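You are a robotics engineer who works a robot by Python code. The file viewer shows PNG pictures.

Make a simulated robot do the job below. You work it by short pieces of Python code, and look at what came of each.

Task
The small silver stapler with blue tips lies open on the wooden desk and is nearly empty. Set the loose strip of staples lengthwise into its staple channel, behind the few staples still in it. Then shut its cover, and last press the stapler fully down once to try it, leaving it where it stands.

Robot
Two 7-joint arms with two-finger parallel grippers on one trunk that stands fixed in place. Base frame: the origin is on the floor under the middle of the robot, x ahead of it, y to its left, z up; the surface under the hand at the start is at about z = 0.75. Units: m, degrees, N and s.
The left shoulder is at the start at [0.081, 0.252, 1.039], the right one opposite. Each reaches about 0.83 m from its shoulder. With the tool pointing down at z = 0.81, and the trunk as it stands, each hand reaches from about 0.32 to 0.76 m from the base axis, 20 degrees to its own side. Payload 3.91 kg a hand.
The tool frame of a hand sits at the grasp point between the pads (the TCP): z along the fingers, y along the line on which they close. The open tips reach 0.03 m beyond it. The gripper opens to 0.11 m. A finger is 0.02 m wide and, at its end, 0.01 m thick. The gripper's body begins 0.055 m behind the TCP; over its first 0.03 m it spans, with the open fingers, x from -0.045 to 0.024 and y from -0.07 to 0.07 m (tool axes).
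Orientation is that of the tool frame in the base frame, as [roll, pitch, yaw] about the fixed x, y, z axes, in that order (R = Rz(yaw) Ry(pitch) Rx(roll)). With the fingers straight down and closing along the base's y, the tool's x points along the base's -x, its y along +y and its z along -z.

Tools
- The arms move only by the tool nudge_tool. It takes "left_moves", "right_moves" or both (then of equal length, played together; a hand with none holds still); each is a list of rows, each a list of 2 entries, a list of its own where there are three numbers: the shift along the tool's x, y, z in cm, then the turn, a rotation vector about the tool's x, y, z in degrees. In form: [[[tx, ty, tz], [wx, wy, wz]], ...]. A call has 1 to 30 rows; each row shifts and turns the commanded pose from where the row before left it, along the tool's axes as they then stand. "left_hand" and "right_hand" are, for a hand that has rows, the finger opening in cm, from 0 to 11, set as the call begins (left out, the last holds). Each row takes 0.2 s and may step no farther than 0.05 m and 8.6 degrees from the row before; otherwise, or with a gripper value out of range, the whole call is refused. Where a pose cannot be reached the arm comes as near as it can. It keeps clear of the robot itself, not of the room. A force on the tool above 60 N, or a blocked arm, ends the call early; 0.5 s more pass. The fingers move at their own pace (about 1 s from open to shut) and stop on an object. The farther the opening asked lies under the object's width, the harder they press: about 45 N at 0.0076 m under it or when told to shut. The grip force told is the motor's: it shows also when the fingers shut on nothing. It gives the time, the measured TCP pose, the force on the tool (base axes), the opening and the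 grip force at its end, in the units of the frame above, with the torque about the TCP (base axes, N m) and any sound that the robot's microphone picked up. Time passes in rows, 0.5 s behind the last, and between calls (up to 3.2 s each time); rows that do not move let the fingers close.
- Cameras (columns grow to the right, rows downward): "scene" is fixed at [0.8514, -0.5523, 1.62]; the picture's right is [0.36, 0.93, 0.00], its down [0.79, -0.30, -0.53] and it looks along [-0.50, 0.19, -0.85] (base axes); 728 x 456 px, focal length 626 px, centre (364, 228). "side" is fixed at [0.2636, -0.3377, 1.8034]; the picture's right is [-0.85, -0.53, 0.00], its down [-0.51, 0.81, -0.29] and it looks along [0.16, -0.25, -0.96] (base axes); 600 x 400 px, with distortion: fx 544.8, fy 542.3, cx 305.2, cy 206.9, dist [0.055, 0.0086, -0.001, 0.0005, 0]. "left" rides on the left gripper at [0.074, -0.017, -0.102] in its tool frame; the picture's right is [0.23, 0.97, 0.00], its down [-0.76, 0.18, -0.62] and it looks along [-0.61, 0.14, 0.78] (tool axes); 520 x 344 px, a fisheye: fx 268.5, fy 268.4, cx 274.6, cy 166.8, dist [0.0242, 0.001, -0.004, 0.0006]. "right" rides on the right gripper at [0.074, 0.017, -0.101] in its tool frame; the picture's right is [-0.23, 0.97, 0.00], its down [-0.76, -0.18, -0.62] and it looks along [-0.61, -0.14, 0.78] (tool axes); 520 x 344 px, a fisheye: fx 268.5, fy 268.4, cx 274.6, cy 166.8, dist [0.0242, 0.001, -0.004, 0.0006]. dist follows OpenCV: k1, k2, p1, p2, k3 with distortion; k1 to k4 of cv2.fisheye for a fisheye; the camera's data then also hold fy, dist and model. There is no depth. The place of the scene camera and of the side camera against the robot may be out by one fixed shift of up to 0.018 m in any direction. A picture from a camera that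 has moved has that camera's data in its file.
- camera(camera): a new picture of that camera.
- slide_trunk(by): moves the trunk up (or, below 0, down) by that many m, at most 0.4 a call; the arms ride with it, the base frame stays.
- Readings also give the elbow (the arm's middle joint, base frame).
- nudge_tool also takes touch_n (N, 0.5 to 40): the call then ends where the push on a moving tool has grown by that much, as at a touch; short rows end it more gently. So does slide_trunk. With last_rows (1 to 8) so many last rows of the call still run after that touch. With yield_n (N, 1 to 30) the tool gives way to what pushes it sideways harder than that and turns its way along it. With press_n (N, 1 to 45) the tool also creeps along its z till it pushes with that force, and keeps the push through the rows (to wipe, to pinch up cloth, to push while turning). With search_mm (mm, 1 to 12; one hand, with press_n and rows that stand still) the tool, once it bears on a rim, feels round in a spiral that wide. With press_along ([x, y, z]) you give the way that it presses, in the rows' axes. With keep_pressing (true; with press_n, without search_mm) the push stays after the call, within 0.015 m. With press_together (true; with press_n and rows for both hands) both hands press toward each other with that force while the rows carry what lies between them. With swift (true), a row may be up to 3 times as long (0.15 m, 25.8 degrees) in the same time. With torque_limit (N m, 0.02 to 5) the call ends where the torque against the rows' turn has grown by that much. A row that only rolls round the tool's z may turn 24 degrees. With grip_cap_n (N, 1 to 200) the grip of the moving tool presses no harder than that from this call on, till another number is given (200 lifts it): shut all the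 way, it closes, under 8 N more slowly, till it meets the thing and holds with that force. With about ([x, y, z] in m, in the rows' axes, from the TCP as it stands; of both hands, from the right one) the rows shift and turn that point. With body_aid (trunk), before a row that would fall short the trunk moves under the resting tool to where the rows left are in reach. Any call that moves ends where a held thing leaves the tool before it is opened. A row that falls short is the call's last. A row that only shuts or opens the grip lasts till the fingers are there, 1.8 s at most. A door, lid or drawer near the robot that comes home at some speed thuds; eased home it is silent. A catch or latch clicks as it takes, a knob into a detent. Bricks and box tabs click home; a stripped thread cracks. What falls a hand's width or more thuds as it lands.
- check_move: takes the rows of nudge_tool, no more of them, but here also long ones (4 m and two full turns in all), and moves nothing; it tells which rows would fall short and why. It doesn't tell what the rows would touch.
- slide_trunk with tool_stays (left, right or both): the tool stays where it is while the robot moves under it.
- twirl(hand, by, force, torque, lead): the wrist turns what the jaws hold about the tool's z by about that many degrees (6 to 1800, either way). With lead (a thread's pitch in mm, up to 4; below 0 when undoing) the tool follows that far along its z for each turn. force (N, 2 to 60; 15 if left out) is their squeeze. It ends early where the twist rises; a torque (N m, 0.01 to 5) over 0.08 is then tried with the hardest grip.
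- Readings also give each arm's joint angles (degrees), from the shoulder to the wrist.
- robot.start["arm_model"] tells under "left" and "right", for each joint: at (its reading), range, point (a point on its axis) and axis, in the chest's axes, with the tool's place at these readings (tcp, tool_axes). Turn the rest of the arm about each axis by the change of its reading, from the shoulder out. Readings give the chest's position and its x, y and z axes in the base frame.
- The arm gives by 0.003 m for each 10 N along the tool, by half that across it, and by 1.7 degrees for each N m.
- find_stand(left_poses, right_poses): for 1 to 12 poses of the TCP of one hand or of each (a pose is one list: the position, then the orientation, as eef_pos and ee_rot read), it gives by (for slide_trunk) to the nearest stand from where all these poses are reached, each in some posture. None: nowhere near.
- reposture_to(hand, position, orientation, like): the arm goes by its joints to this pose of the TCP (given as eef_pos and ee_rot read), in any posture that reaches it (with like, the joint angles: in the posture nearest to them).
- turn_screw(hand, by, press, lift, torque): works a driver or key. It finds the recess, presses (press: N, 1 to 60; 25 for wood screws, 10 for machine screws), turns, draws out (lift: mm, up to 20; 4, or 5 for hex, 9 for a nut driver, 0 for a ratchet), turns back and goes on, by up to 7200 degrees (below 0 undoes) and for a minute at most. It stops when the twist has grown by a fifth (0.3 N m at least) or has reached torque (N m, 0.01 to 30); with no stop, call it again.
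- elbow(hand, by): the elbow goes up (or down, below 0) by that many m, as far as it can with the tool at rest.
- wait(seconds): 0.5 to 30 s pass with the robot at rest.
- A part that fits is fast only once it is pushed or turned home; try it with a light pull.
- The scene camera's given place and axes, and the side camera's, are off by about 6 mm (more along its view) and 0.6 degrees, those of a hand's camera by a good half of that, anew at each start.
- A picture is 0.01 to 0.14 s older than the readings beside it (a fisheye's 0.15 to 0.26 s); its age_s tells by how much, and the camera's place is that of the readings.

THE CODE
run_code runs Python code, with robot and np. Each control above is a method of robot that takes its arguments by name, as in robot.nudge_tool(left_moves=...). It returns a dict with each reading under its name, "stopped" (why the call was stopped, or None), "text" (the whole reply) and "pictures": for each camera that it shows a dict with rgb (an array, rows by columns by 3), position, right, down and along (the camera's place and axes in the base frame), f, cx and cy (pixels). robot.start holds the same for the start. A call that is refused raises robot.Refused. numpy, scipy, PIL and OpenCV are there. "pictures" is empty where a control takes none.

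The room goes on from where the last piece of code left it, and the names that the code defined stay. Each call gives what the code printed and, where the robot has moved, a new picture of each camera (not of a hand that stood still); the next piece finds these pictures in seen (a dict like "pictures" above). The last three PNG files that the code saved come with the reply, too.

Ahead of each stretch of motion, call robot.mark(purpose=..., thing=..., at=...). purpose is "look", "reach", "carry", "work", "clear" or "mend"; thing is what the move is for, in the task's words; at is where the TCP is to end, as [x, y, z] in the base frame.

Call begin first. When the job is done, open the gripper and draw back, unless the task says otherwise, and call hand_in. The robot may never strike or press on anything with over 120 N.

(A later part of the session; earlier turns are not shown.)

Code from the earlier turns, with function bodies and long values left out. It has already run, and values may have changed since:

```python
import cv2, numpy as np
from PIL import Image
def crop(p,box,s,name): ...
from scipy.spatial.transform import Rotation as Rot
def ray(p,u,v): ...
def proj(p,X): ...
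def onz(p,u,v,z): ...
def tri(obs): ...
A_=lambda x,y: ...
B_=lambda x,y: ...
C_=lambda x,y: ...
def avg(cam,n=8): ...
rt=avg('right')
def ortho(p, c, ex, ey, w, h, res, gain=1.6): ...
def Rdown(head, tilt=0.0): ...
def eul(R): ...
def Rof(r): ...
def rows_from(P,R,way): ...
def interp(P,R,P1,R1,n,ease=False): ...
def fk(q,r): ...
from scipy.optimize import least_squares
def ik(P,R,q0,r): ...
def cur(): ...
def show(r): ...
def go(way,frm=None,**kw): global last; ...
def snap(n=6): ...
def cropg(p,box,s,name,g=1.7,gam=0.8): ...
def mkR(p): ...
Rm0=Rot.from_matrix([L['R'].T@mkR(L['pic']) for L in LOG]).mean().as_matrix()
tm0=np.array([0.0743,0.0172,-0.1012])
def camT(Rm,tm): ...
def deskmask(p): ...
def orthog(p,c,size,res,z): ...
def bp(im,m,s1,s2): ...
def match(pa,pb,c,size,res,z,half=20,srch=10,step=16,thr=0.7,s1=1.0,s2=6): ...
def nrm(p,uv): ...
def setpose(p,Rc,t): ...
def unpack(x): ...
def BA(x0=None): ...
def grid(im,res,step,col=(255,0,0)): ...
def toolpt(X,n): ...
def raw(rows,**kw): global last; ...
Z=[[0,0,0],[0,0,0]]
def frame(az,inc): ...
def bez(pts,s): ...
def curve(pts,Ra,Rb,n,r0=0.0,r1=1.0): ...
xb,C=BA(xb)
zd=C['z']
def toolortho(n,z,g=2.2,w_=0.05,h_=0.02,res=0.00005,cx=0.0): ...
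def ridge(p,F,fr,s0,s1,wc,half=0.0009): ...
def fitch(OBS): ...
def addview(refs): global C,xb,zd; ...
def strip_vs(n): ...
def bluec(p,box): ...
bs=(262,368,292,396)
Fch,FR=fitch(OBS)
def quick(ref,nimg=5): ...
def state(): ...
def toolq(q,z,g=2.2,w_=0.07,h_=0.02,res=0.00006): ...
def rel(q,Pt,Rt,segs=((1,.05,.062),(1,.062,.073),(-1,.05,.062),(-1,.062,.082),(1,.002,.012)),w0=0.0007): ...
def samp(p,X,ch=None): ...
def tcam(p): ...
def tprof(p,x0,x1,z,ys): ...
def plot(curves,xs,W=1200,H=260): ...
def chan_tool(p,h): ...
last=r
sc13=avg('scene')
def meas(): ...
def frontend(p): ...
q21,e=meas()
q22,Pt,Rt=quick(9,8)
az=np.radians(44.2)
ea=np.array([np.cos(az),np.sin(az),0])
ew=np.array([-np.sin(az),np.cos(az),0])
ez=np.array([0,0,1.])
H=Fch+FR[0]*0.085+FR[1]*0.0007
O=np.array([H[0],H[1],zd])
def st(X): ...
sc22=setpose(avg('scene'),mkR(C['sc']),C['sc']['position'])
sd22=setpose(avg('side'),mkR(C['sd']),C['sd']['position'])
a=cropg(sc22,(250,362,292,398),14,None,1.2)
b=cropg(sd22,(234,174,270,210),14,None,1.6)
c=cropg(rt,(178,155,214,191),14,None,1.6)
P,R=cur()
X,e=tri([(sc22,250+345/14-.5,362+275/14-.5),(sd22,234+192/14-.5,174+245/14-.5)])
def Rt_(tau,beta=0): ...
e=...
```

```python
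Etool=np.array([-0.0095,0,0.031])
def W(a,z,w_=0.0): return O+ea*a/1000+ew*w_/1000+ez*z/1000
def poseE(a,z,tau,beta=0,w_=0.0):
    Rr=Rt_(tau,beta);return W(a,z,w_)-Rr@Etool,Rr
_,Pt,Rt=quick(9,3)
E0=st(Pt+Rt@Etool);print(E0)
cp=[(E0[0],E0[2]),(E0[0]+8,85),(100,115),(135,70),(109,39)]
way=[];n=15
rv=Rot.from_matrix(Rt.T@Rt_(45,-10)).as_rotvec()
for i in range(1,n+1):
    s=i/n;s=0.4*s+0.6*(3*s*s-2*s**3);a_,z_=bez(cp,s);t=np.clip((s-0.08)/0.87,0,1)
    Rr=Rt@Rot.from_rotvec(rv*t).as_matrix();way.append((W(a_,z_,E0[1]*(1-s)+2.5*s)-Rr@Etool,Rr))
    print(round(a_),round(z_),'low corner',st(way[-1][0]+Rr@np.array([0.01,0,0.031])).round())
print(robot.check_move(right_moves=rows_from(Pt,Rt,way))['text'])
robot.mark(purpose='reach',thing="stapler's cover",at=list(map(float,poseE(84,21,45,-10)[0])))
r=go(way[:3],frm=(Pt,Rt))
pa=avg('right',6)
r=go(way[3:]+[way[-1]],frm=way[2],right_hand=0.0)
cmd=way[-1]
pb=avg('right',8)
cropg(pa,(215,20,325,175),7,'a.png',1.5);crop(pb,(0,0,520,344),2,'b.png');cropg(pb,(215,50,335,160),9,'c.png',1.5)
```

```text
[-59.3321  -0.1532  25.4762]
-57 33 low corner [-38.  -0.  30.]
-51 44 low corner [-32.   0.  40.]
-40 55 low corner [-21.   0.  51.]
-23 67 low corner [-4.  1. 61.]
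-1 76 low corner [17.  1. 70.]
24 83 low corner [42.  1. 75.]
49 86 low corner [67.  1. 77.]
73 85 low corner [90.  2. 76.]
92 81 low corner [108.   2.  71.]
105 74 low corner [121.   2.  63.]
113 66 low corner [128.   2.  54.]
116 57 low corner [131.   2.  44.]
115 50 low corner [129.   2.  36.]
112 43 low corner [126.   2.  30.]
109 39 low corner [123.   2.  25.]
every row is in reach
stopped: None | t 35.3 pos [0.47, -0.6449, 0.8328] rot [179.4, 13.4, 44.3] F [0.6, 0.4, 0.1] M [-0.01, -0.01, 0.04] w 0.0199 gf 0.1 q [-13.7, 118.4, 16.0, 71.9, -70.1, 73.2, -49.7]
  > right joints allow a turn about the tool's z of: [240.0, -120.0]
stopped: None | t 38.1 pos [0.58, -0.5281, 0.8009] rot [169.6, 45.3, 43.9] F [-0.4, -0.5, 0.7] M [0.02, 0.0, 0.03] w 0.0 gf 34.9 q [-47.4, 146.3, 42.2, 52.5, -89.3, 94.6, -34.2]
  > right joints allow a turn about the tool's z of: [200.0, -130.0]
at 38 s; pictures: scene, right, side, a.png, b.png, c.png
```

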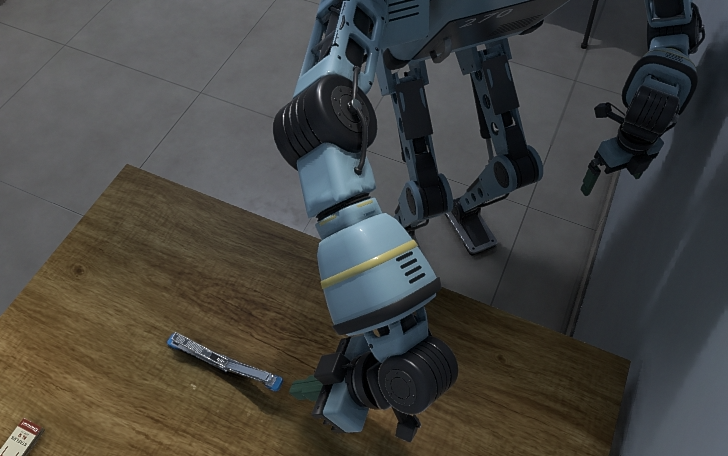

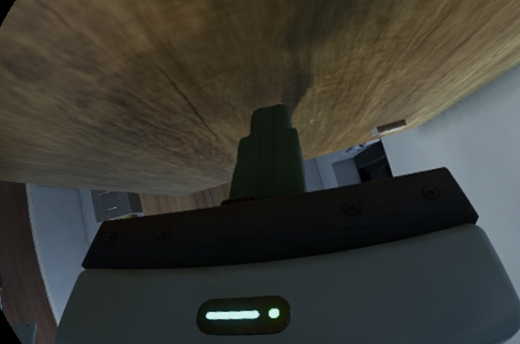

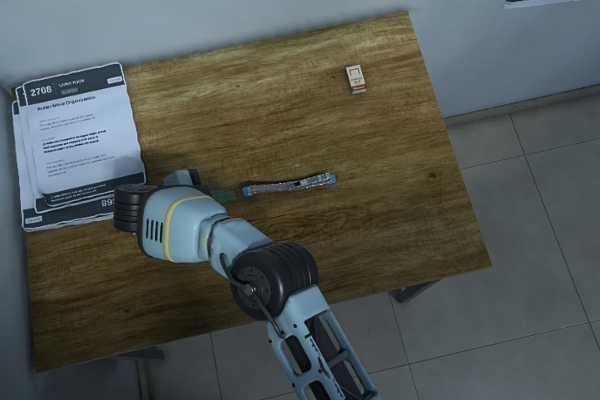

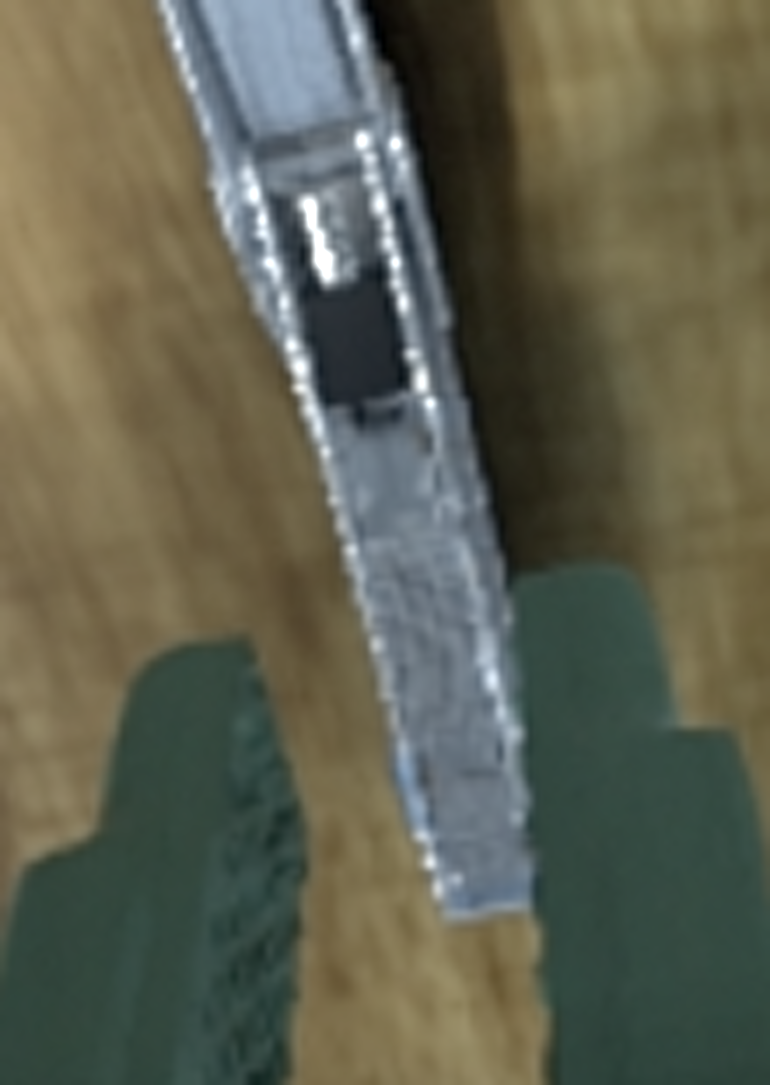

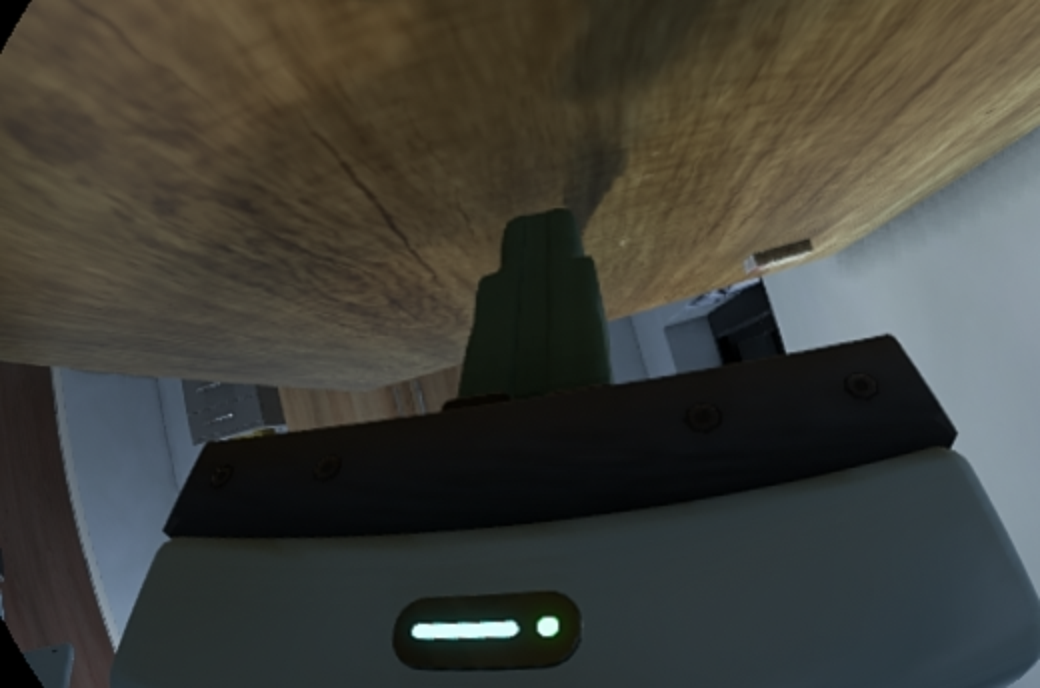

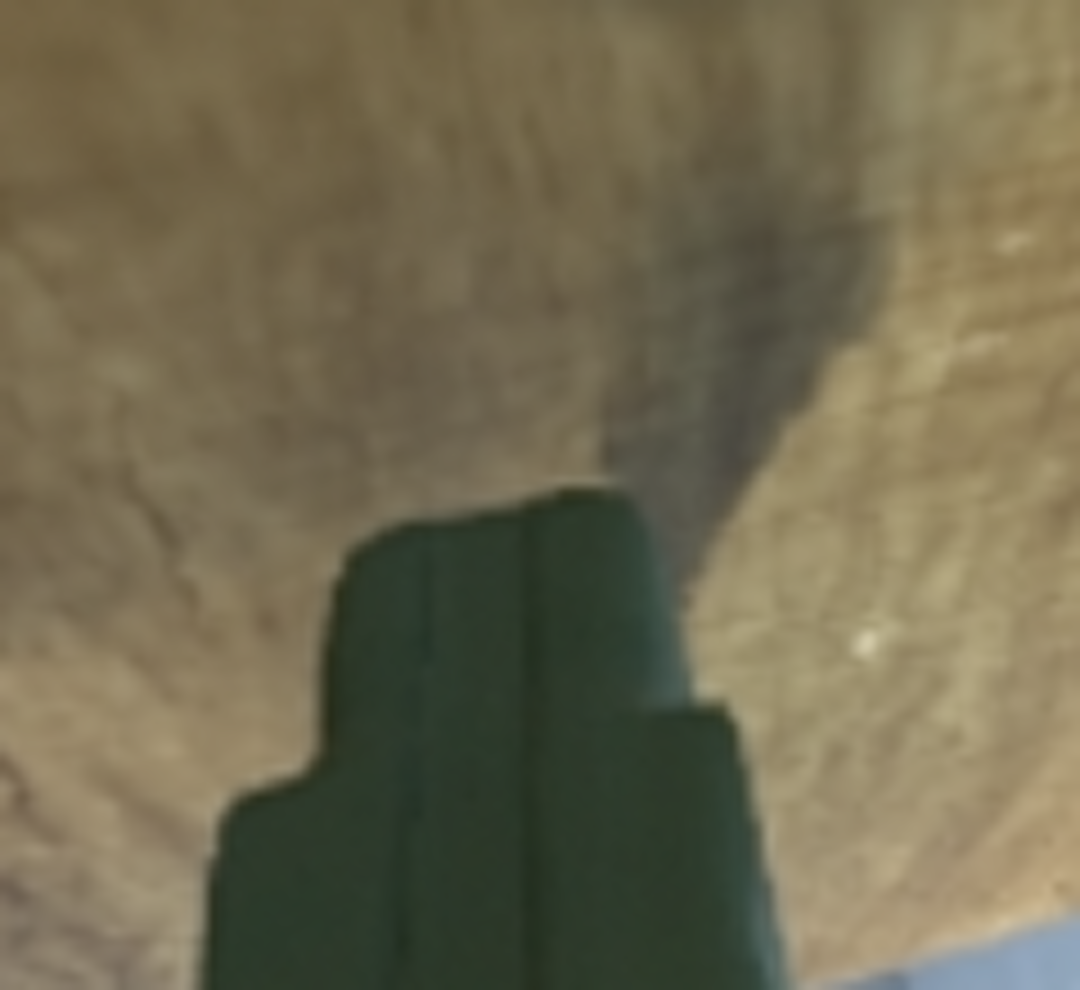

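```python
def fitpose(p,ref):
    pr=ref;Rc=mkR(p)@Rm0.T;q=setpose(p,Rc@C['Rm'],p['position']-Rc@tm0+Rc@C['tm'])
    for it in range(3):
        m=match(pr,q,[0.45,-0.665],0.36,0.0006,zd,step=22,srch=22 if it==0 else 8)
        na=nrm(pr,m[:,:2]);d=na@np.stack([pr['right'],pr['down'],pr['along']]);X=pr['position']+d*((zd-pr['position'][2])/d[:,2])[:,None]
        R0=mkR(q);t0=q['position']
        f=lambda x:(proj(setpose(p,R0@Rot.from_rotvec(np.radians(x[:3])).as_matrix(),t0+x[3:]/1000),X)-m[:,2:]).ravel()
        s=least_squares(f,np.zeros(6),loss='soft_l1',f_scale=0.15)
        q=setpose(p,R0@Rot.from_rotvec(np.radians(s.x[:3])).as_matrix(),t0+s.x[3:]/1000)
    print(len(m),np.median(abs(s.fun)));return q
qa=fitpose(pa,C[5])
sc23=setpose(avg('scene'),mkR(C['sc']),C['sc']['position']);sd23=setpose(avg('side'),mkR(C['sd']),C['sd']['position'])
FR2=frame(44.2,10.6);F2=Fch+FR[1]*0.0022
Image.fromarray(np.vstack([grid(ortho(p,F2+FR2[0]*0.045,FR2[0],FR2[1],0.11,0.022,0.0001,1.5),0.0001,0.005) for p in (q22,qa,sc23,sd23)])).save('a.png')
cropg(sc23,(155,320,335,420),7,'b.png',1.3)
```

```text
224 0.01606631575656081
at 38 s; pictures: a.png, b.png
```

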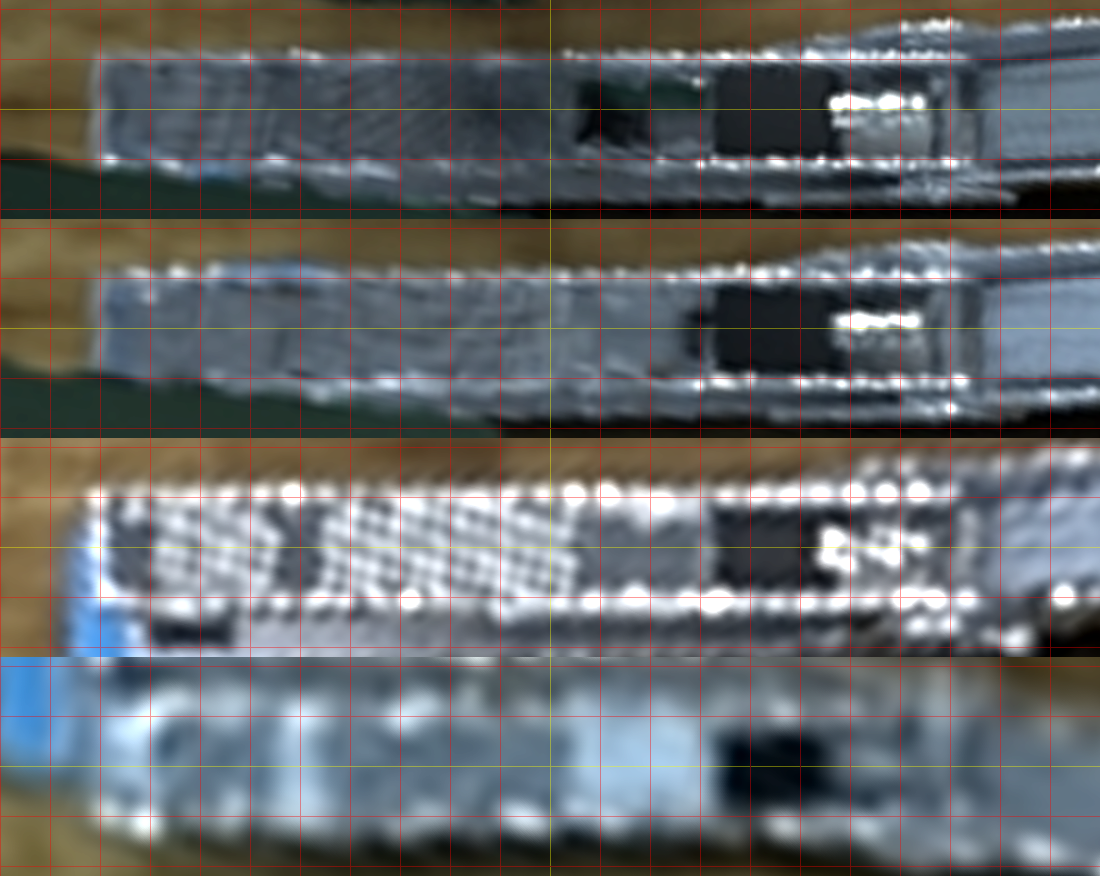

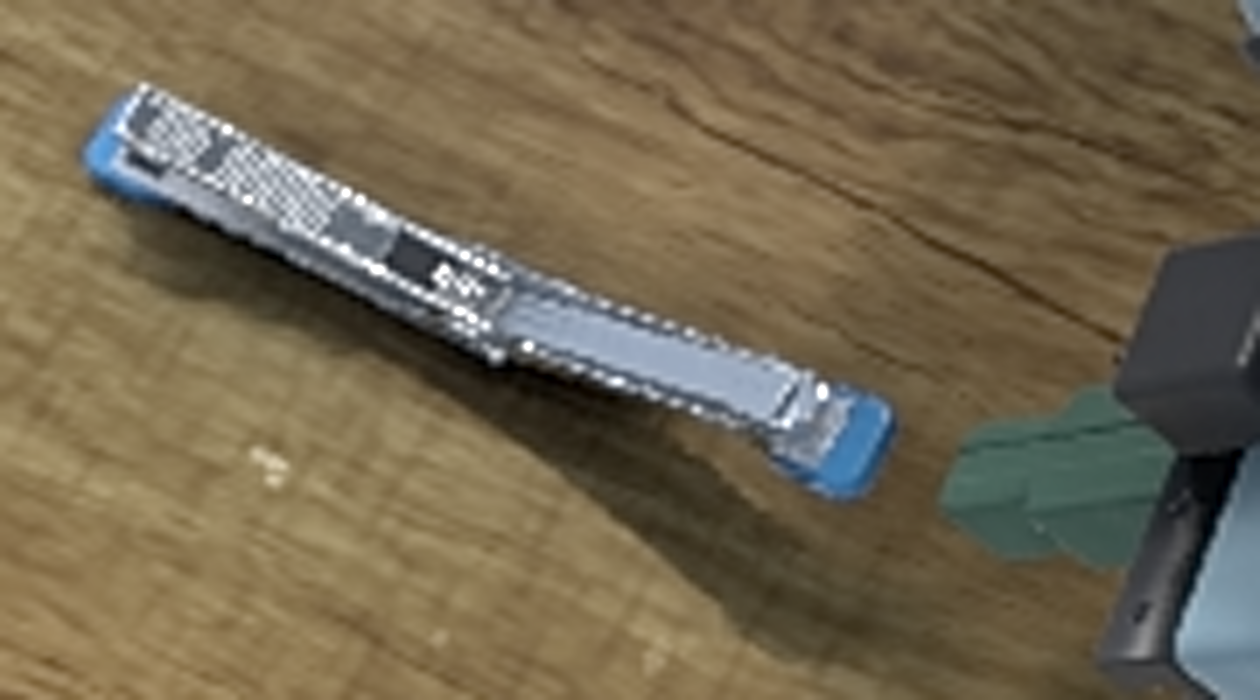

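```python
Hg=np.array([0.0,10.0]);K0=np.array([93.0,31.0]);psi0=20.0;dE=13.0
def Kof(psi):
    t=np.radians(psi-psi0);return Hg+np.array([[np.cos(t),-np.sin(t)],[np.sin(t),np.cos(t)]])@(K0-Hg)
def arcpose(psi,w_=0.0):
    tau=np.interp(psi,[20,65,90,120,160,180],[45,25,16,9,5,2]);beta=np.interp(psi,[20,70],[-10,0])
    el=np.radians(max(90-tau,psi));E=Kof(psi)-dE*np.array([np.cos(el),np.sin(el)])
    return poseE(E[0],E[1],tau,beta,w_+dE*np.sin(np.radians(beta))),E
P_,R_=poseE(0,0,45,-10);print(st(P_+R_@(Etool-[0,0,0.013])))
way=[poseE(102,33,45,-10,0.5),poseE(94,26,45,-10,-1),poseE(88,21,45,-10,-2)]
for psi in (19,23,29,37,46,55,63,70,75,77):
    p_,E=arcpose(psi);way.append(p_);print(psi,E.round(1))
print(robot.check_move(right_moves=rows_from(*cmd,way))['text'])
robot.mark(purpose='work',thing="stapler's cover",at=list(map(float,way[-1][0])))
r=go(way+[way[-1]],frm=cmd);cmd=way[-1]
sc24=setpose(avg('scene'),mkR(C['sc']),C['sc']['position']);sd24=setpose(avg('side'),mkR(C['sd']),C['sd']['position'])
cropg(sc24,(155,280,335,420),6,'a.png',1.3);cropg(sd24,(215,140,365,230),7,'b.png',1.5)
```

```text
[9.0527 2.2574 9.0527]
19 [84.2 20.2]
23 [82.8 26.4]
29 [80.  35.5]
37 [74.9 47. ]
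46 [67.2 58.8]
55 [57.7 69.2]
63 [48.  77.1]
70 [39.2 82.5]
75 [32.8 85.7]
77 [30.1 86.8]
every row is in reach
stopped: None | t 41.0 pos [0.5231, -0.5934, 0.8598] rot [179.9, 20.9, 44.3] F [-0.3, 0.5, 0.4] M [0.0, -0.03, 0.0] w 0.0 gf 35.3 q [-30.9, 123.2, 45.3, 65.3, -81.9, 90.9, -42.3]
  > right joints allow a turn about the tool's z of: [210.0, -130.0]
at 41 s; pictures: scene, right, side, a.png, b.png
```

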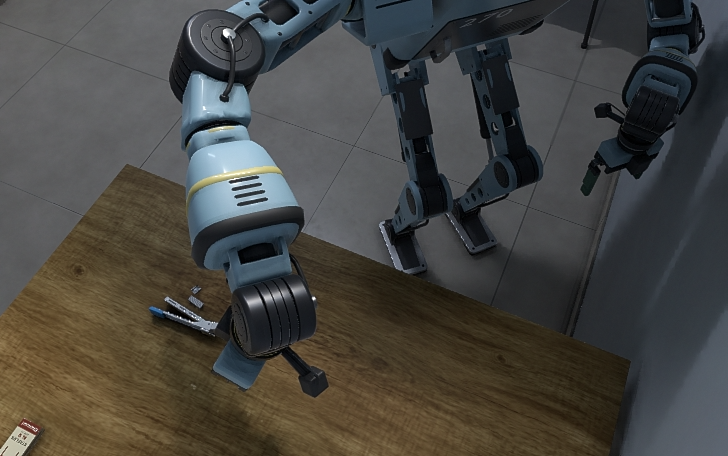

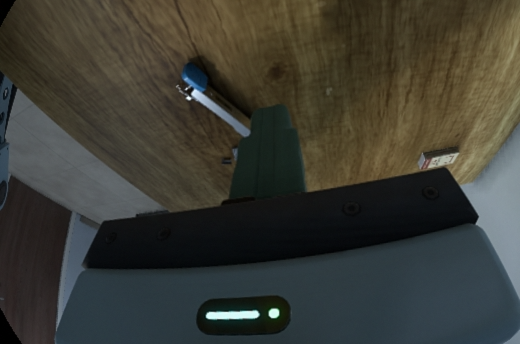

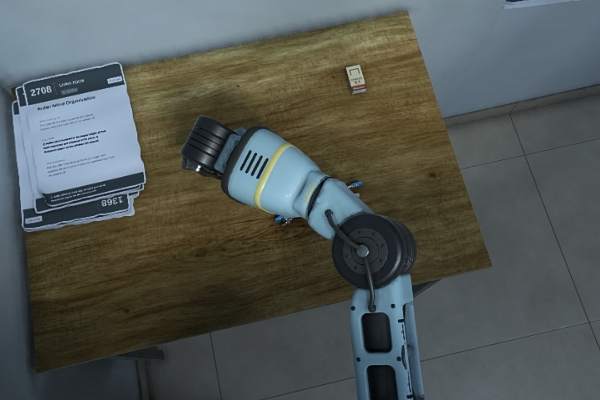

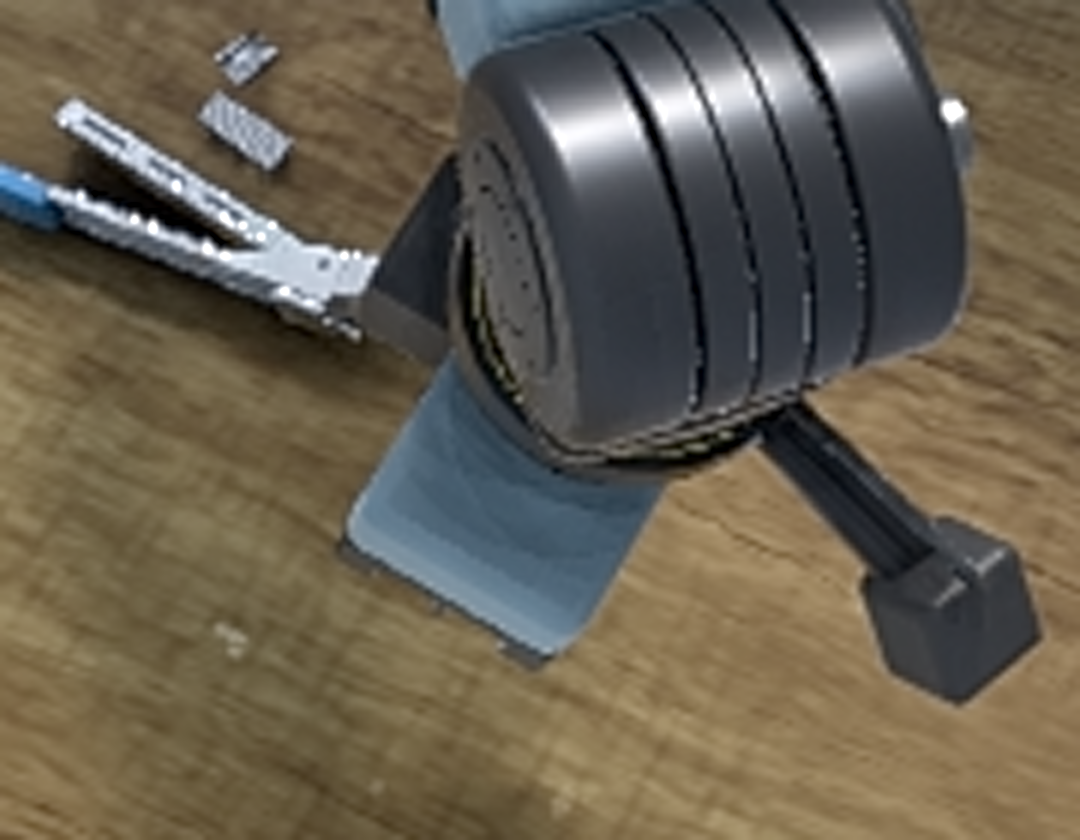

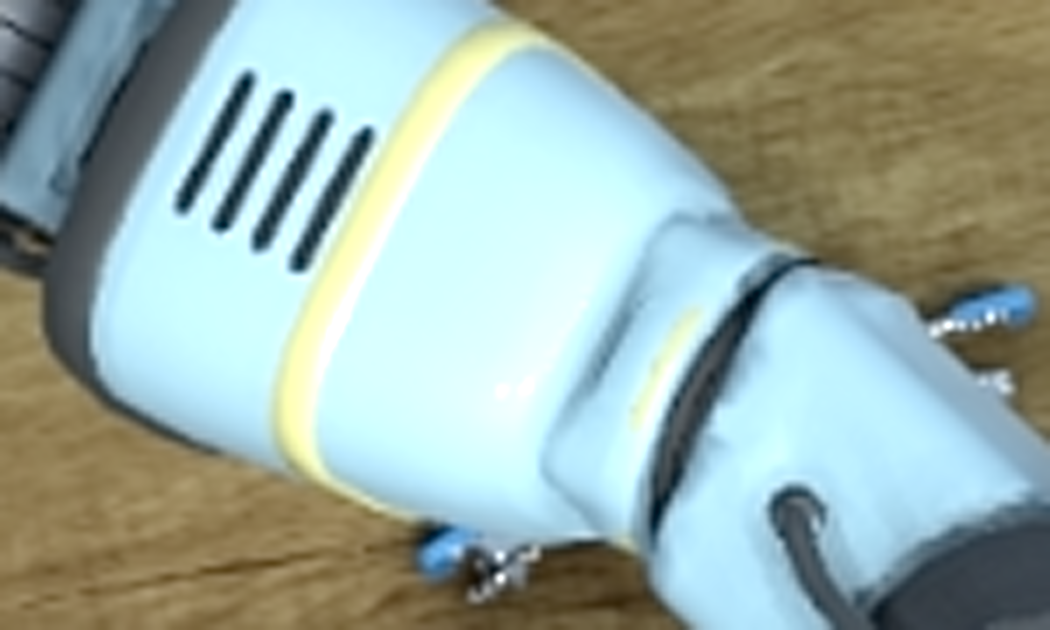

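```python
pc=avg('right',8)
qc=fitpose(pc,C[1])
Image.fromarray(np.vstack([grid(ortho(p,W(-30,8,20),ea,ew,0.26,0.10,0.00022,1.5),0.00022,0.01) for p in (sc24,qc)])).save('a.png')
cropg(pc,(165,50,265,180),8,'b.png',1.5)
cropg(sc24,(140,275,240,345),11,'c.png',1.2)
for uv in ((128,165),(630,361),(0,315)): X=onz(C['sc'],*uv,zd);print(uv,X,st(X))
for uv in ((493,266),(408,10),(37,372),(146,185),(135,215),(122,63)): X=onz(C['sd'],*uv,zd);print(uv,X,st(X))
```

```text
161 0.027982360606728207
(128, 165) [ 0.0667 -0.7007  0.7465] [-352.3368  241.2886    0.    ]
(630, 361) [ 0.6892 -0.076   0.7465] [529.4684 255.1681   0.    ]
(0, 315) [ 0.2878 -0.9305  0.7465] [-354.056  -77.502    0.   ]
(493, 266) [ 0.0589 -0.703   0.7465] [-359.5123  245.1518   -0.    ]
(408, 10) [ 0.4878 -1.1323  0.7465] [-351.3349 -361.6609   -0.    ]
(37, 372) [ 0.6876 -0.0764  0.7465] [528.0279 256.034   -0.    ]
(146, 185) [ 0.741  -0.4767  0.7465] [287.2237 -68.2217  -0.    ]
(135, 215) [ 0.7209 -0.413   0.7465] [317.2596  -8.5048  -0.    ]
(122, 63) [ 0.9557 -0.6787  0.7465] [ 300.3252 -362.7028   -0.    ]
at 41 s; pictures: a.png, b.png, c.png
```

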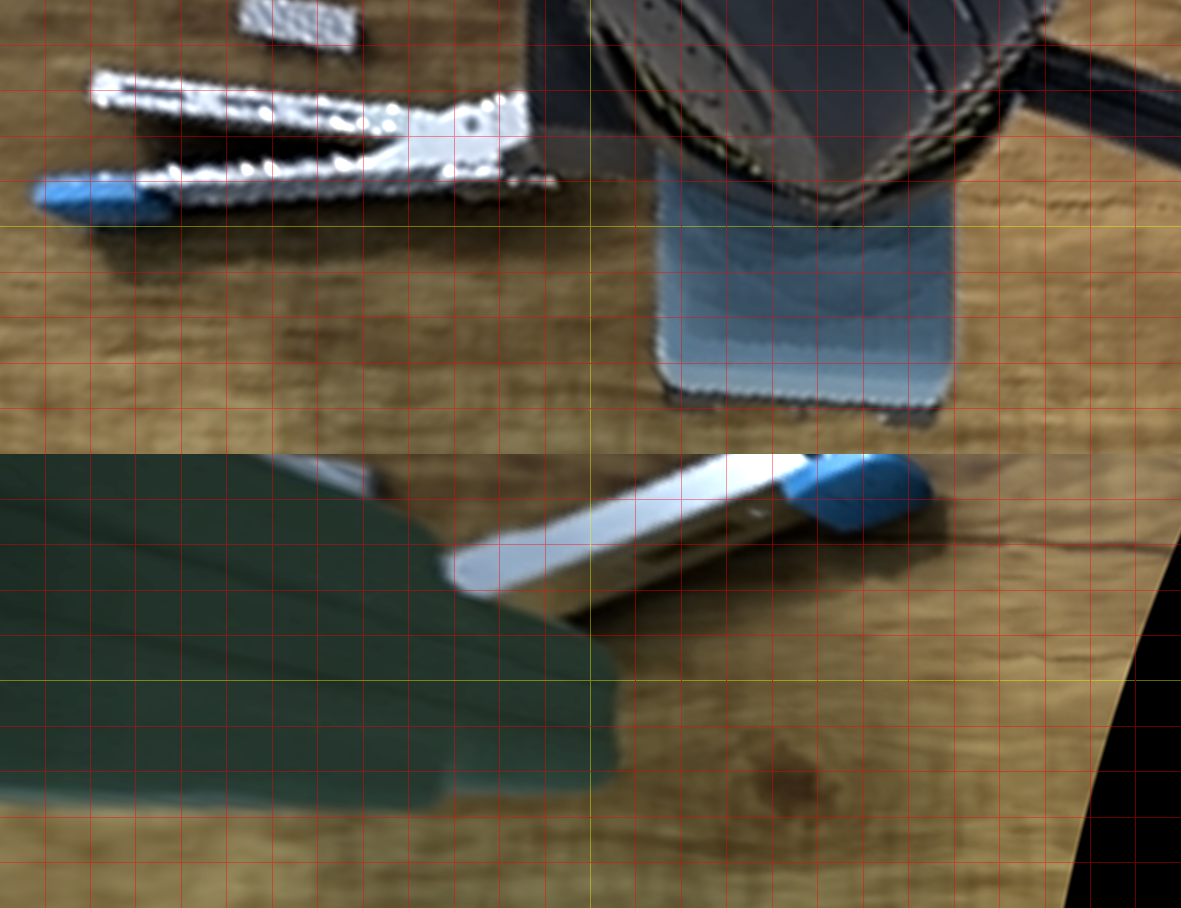

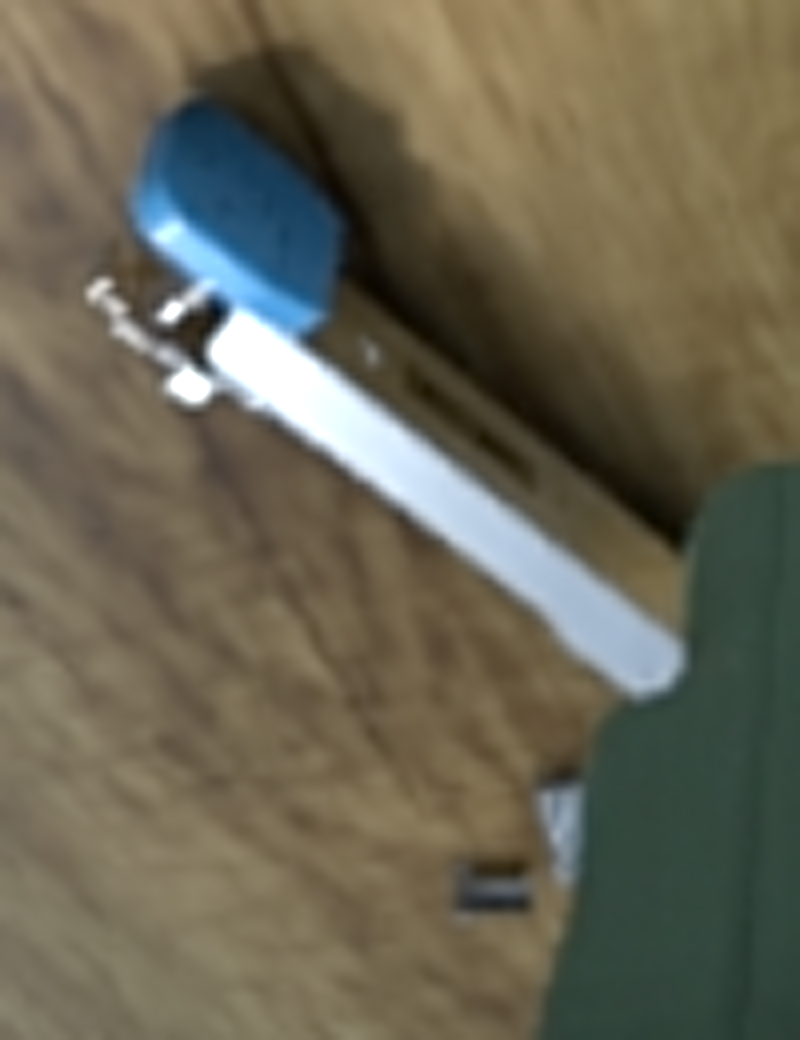

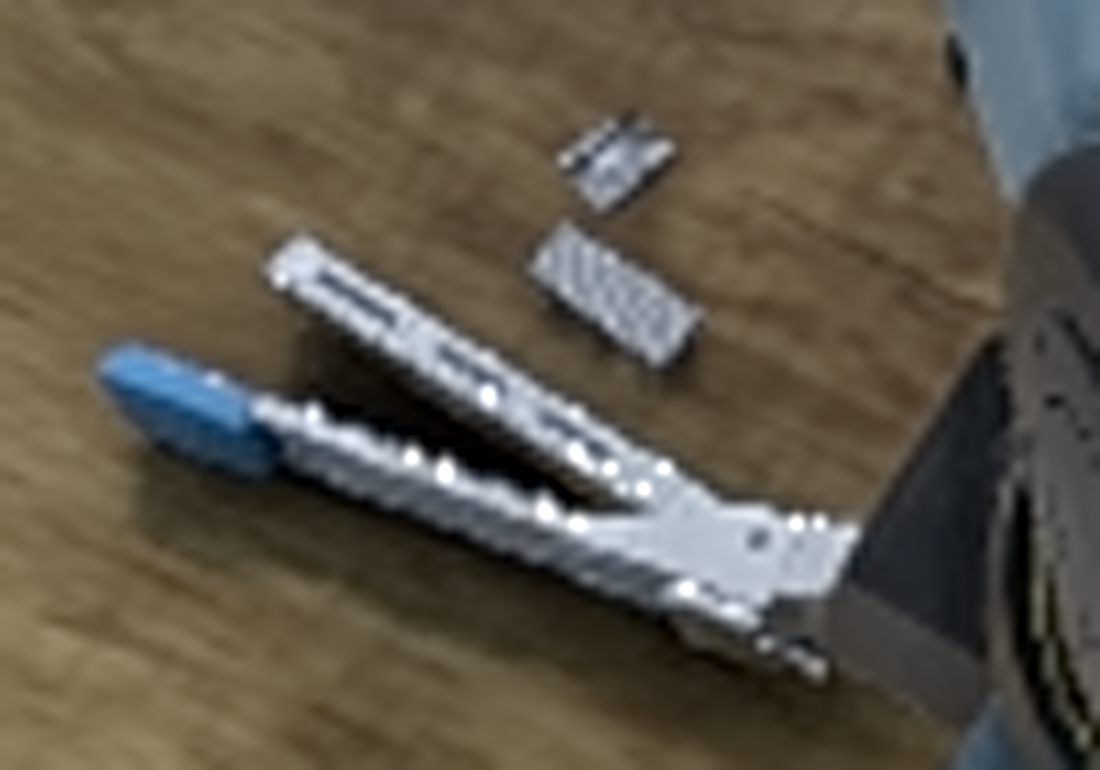

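```python
def Rz(d): return Rot.from_rotvec([0,0,np.radians(d)]).as_matrix()
def rax(ax,d): return Rot.from_rotvec(np.array(ax)*np.radians(d)).as_matrix()
Rg=Rdown(44.2+23-180);Pg=W(10,8+24,62)
P,R=cur()
def rightpath(a_e,dyaw,Pg,Rg,n=24,zmid=0.09,w_e=195,z_e=30):
    # stapler long axis at pickup ~ ea turned 3 deg; roll 90 about it, yaw by -(180-dyaw)
    xs=Rz(3)@ea;out=[]
    yaw=-(183+dyaw)
    Rend=Rz(yaw)@rax(xs,90)@Rg
    Pend=W(a_e,z_e,w_e)-Rend[:,2]*0.024
    for i in range(1,n+1):
        s=i/n;t=np.clip((s-0.1)/0.8,0,1);t2=np.clip((s-0.35)/0.55,0,1)
        out.append((bez([Pg,Pg+[0,0,zmid*1.4],Pend+[0,0,zmid*1.4],Pend],s),Rz(yaw*t)@rax(xs,90*t2)@Rg))
    return out
for a_e,dyaw in ((0,0),(-120,0),(120,0),(-120,20),(120,-0),(-200,20),(200,0)):
    way=[(Pg+[0,0,0.04],Rg),(Pg,Rg)]+rightpath(a_e,dyaw,Pg,Rg)
    print(a_e,dyaw,way[-1][0],way[-1][1][:,2].round(2),way[-1][1][:,0].round(2),robot.check_move(right_moves=rows_from(P,R,way))['text'])
    q=np.array(last['right_joint angles'])
    for i,(p_,R_) in enumerate(way):
        q,e=ik(np.array(p_),R_,q,last)
        if i in (1,9,17,25): print('   ',np.round(q),round(e,2))
```

```text
0 0 [ 0.3349 -0.4711  0.7765] [ 0.7  -0.72 -0.  ] [-0.67 -0.66  0.34] right hand would fall short: row 21, 22, 23, 24, 25, 26 (row 21: joint 4 at its end (1 is at the shoulder); short by 0.013 m and 13.0 degrees; another posture of the arm reaches the last pose; with body_aid the robot looks for a place from which the rows are in reach)
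    [-29.  98.  47.  90. -86.  74. -61.] 0.0
    [-18.  91.  54. 102. -89.  92.  -2.] 0.0
    [ -11.   42.   60.  134. -106.   63.   63.] 0.0
    [  10.  -23.   40.  134. -164.   11.   53.] 23.39
-120 0 [ 0.2488 -0.5547  0.7765] [ 0.7  -0.72 -0.  ] [-0.67 -0.66  0.34] every row is in reach
    [-29.  98.  47.  90. -86.  74. -61.] 0.0
    [-17.  86.  56. 102. -92.  96.  -6.] 0.0
    [ -8.  33.  72. 127. -94.  74.  44.] 0.0
    [   6.  -20.   57.  133. -127.   15.   31.] 0.0
120 0 [ 0.4209 -0.3874  0.7765] [ 0.7  -0.72 -0.  ] [-0.67 -0.66  0.34] right hand would fall short: row 20, 21, 22, 23, 24, 25, 26 (row 20: joint 4 at its end (1 is at the shoulder); short by 0.008 m and 7.0 degrees; another posture of the arm reaches the last pose; with body_aid the robot looks for a place from which the rows are in reach)
    [-29.  98.  47.  90. -86.  74. -61.] 0.0
    [-19.  96.  53. 101. -87.  89.   2.] 0.0
    [ -11.   60.   46.  137. -122.   53.   90.] 0.01
    [  16.  -23.   28.  125. -164.    2.   43.] 70.61
-120 20 [ 0.2557 -0.55    0.7765] [ 0.41 -0.91 -0.  ] [-0.86 -0.39  0.34] right hand would fall short: row 21, 22, 23, 24, 25, 26 (row 21: joint 4 at its end (1 is at the shoulder); short by 0.012 m and 12.0 degrees; another posture of the arm reaches the last pose; with body_aid the robot looks for a place from which the rows are in reach)
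    [-29.  98.  47.  90. -86.  74. -61.] 0.0
    [-18.  86.  56. 102. -91.  95.   1.] 0.0
    [  -7.   30.   69.  135. -109.   71.   62.] 0.0
    [  20.  -23.   61.  131. -164.   14.   56.] 44.63
120 0 [ 0.4209 -0.3874  0.7765] [ 0.7  -0.72 -0.  ] [-0.67 -0.66  0.34] right hand would fall short: row 20, 21, 22, 23, 24, 25, 26 (row 20: joint 4 at its end (1 is at the shoulder); short by 0.008 m and 7.0 degrees; another posture of the arm reaches the last pose; with body_aid the robot looks for a place from which the rows are in reach)
    [-29.  98.  47.  90. -86.  74. -61.] 0.0
    [-19.  96.  53. 101. -87.  89.   2.] 0.0
    [ -11.   60.   46.  137. -122.   53.   90.] 0.01
    [  16.  -23.   28.  125. -164.    2.   43.] 70.61
-200 20 [ 0.1984 -0.6058  0.7765] [ 0.41 -0.91 -0.  ] [-0.86 -0.39  0.34] every row is in reach
    [-29.  98.  47.  90. -86.  74. -61.] 0.0
    [-17.  83.  58. 102. -93.  97.  -2.] 0.0
    [  -6.   27.   78.  128. -102.   77.   50.] 0.0
    [  19.  -23.   69.  131. -162.   15.   58.] 0.0
200 0 [ 0.4783 -0.3316  0.7765] [ 0.7  -0.72 -0.  ] [-0.67 -0.66  0.34] right hand would fall short: row 23, 24, 25, 26 (row 23: joint 2, 6 at its end (1 is at the shoulder); short by 0.008 m and 6.0 degrees; another posture of the arm reaches the last pose; with body_aid the robot looks for a place from which the rows are in reach)
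    [-29.  98.  47.  90. -86.  74. -61.] 0.0
    [-20. 100.  52. 100. -85.  87.   3.] 0.0
    [ -16.   79.   41.  136. -135.   46.  115.] 0.01
    [ 22. -22.   4. 120. -89. -35. -46.] 0.0
at 41 s; pictures: scene, side
```

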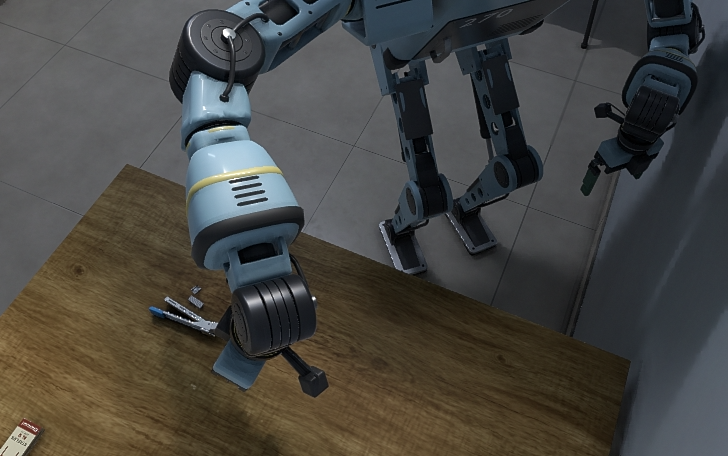

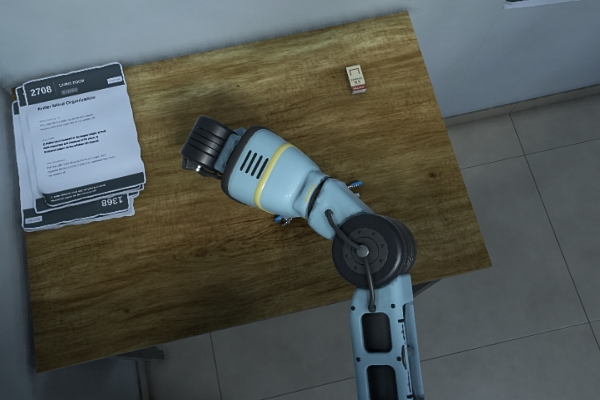

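```python
Rg=Rdown(44.2+21-180);Pg=W(2.3,8+24,60.5)
for a_e,dyaw in ((-160,0),(-200,0),(-160,-10),(-200,-10),(-240,0)):
    way=[(Pg+[0,0,0.04],Rg),(Pg,Rg)]+rightpath(a_e,dyaw,Pg,Rg,w_e=190)
    q=np.array(last['right_joint angles'])
    for p_,R_ in way: q,e=ik(np.array(p_),R_,q,last)
    print(a_e,dyaw,np.round(q),round(e,2),robot.check_move(right_moves=rows_from(*cmd,way))['text'][:100])
Ph=W(2.3,45+31,60.5)
way=curve([cmd[0],(cmd[0]+Ph)/2+[0,0,0.012],Ph],cmd[1],Rg,7)
robot.mark(purpose='mend',thing='tipped stapler',at=list(map(float,Pg)))
r=go(way+[way[-1]],frm=cmd,right_hand=3.2,grip_cap_n=25);cmd=way[-1]
pd_=avg('right',8);qd=fitpose(pd_,C[1])
sc25=setpose(avg('scene'),mkR(C['sc']),C['sc']['position'])
cropg(pd_,(190,40,340,215),6,'a.png',1.5)
Image.fromarray(np.vstack([grid(ortho(p,W(-50,15,50),ea,ew,0.24,0.09,0.0002,1.5),0.0002,0.01) for p in (sc25,qd)])).save('b.png')
```

```text
-160 0 [  10.  -19.   67.  130. -110.   22.   19.] 0.0 every row is in reach
-200 0 [  17.  -17.   79.  126. -102.   33.   11.] 0.0 right hand would fall short: row 24 (row 24: the arm would meet the robot's body; short by 0.007 m a
-160 -10 [ 15. -16.  76. 126. -94.  39.   6.] 0.0 every row is in reach
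-200 -10 [ 18. -13.  85. 121. -91.  47.   5.] 0.0 every row is in reach
-240 0 [ 21. -13.  88. 121. -98.  42.   8.] 0.0 every row is in reach
stopped: None | t 42.9 pos [0.4463, -0.5835, 0.8227] rot [179.9, 0.1, 65.4] F [-0.2, 0.1, 0.8] M [-0.01, 0.0, -0.05] w 0.0319 gf 0.1 q [-22.4, 96.1, 48.4, 90.6, -86.8, 82.1, -60.2]
  > right joints allow a turn about the tool's z of: [230.0, -110.0]
133 0.01863696187771069
at 43 s; pictures: scene, right, side, a.png, b.png
```

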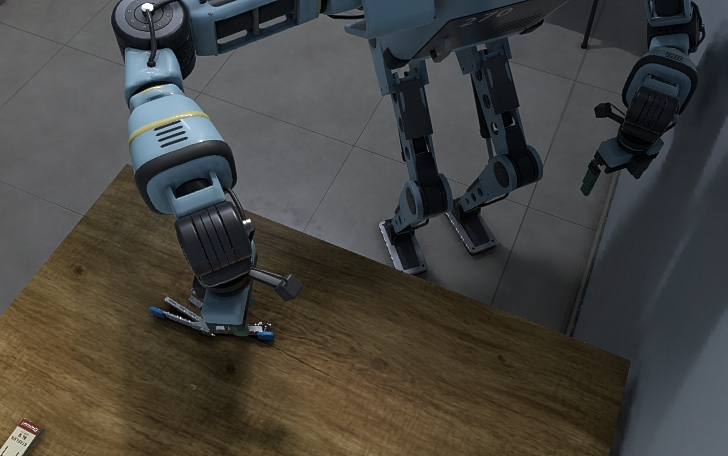

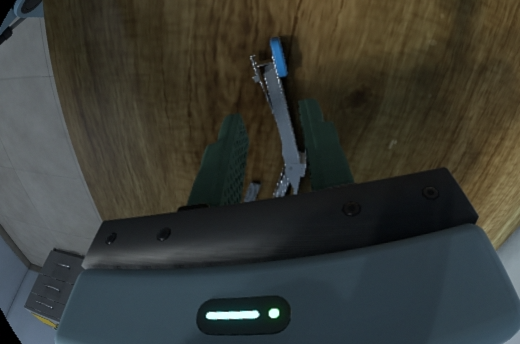

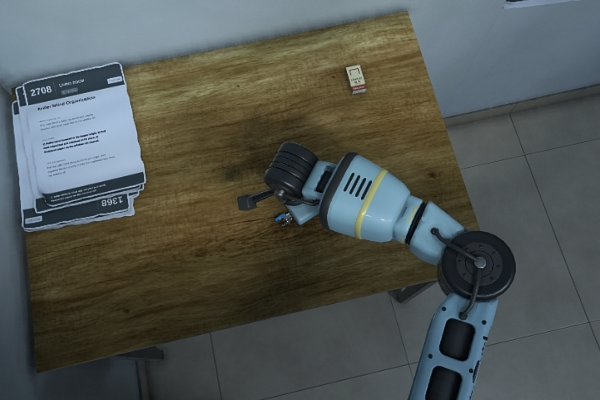

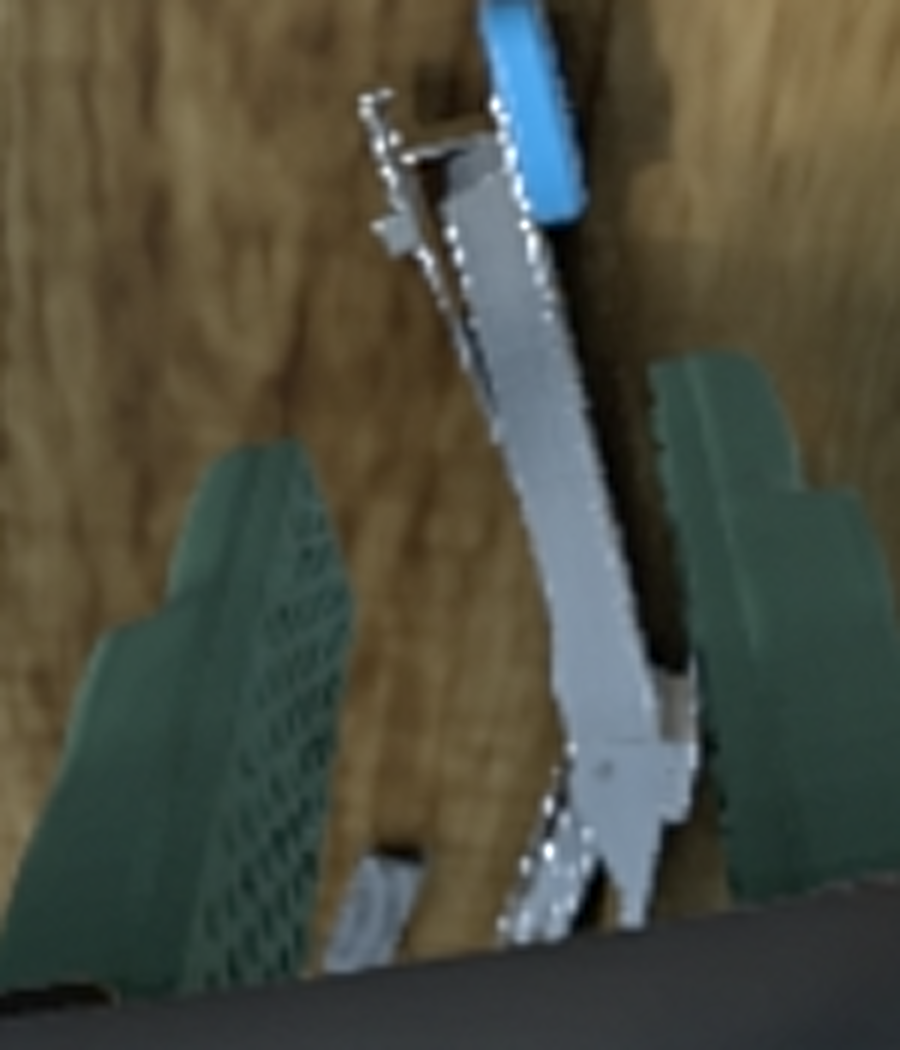

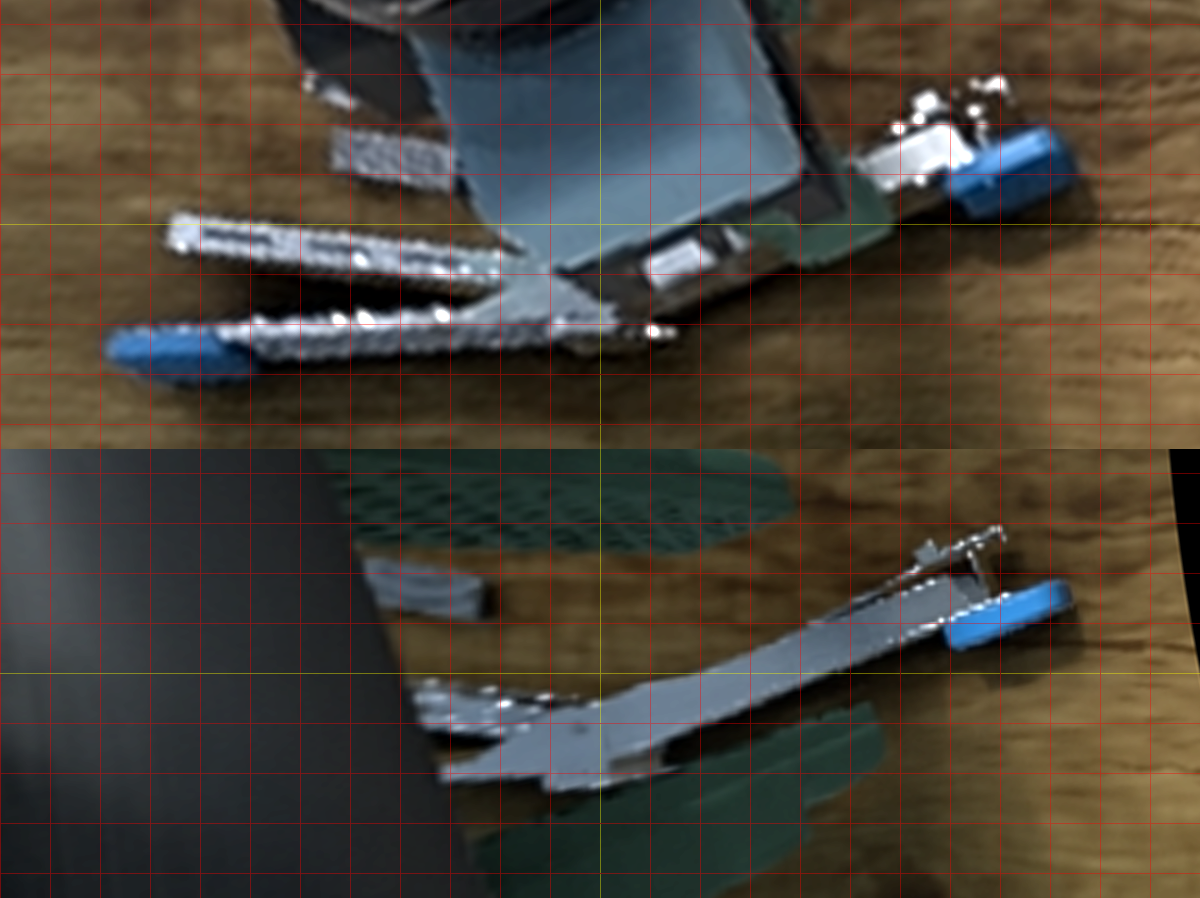

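```python
Image.fromarray(grid(ortho(qd,W(-20,18.5,50),ea,ew,0.14,0.07,0.00012,1.5),0.00012,0.01)).save('b.png')
Rg=Rdown(44.2+22.2-180);Pg=W(5.0,4+32,60.3)
way=curve([cmd[0],Pg+[0,0,0.02],Pg],cmd[1],Rg,5)
r=go(way+[way[-1]],frm=cmd);cmd=way[-1]
r=raw([Z]*2,right_hand=0.0,grip_cap_n=25)
pe=avg('right',8);qe=fitpose(pe,qd)
cropg(pe,(215,30,335,215),6,'a.png',1.5)
Rt=mkR(qe)@C['Rm'].T;Pt=qe['position']-Rt@C['tm'];print(st(Pt),eul(Rt))
Image.fromarray(grid(ortho(qe,W(-20,18.5,50),ea,ew,0.14,0.07,0.00012,1.5),0.00012,0.01)).save('c.png')
```

```text
stopped: None | t 44.4 pos [0.4474, -0.5818, 0.7826] rot [180.0, 0.1, 66.3] F [0.6, -0.3, -0.2] M [-0.01, 0.04, 0.02] w 0.0319 gf 0.1 q [-26.6, 98.1, 45.0, 89.2, -85.8, 74.6, -61.2]
  > right joints allow a turn about the tool's z of: [230.0, -110.0]
stopped: None | t 45.9 pos [0.4474, -0.5818, 0.7826] rot [-179.9, 0.1, 66.5] F [-0.5, 0.0, 0.4] M [-0.01, 0.04, 0.02] w 0.0081 gf 28.0 q [-26.6, 98.1, 45.0, 89.2, -85.8, 74.6, -61.2]
  > right joints allow a turn about the tool's z of: [230.0, -110.0]
128 0.031779354434902984
[ 3.3605 60.5126 36.0201] [179.8743  -0.0364  66.2641]
at 46 s; pictures: scene, right, side, b.png, a.png, c.png
```

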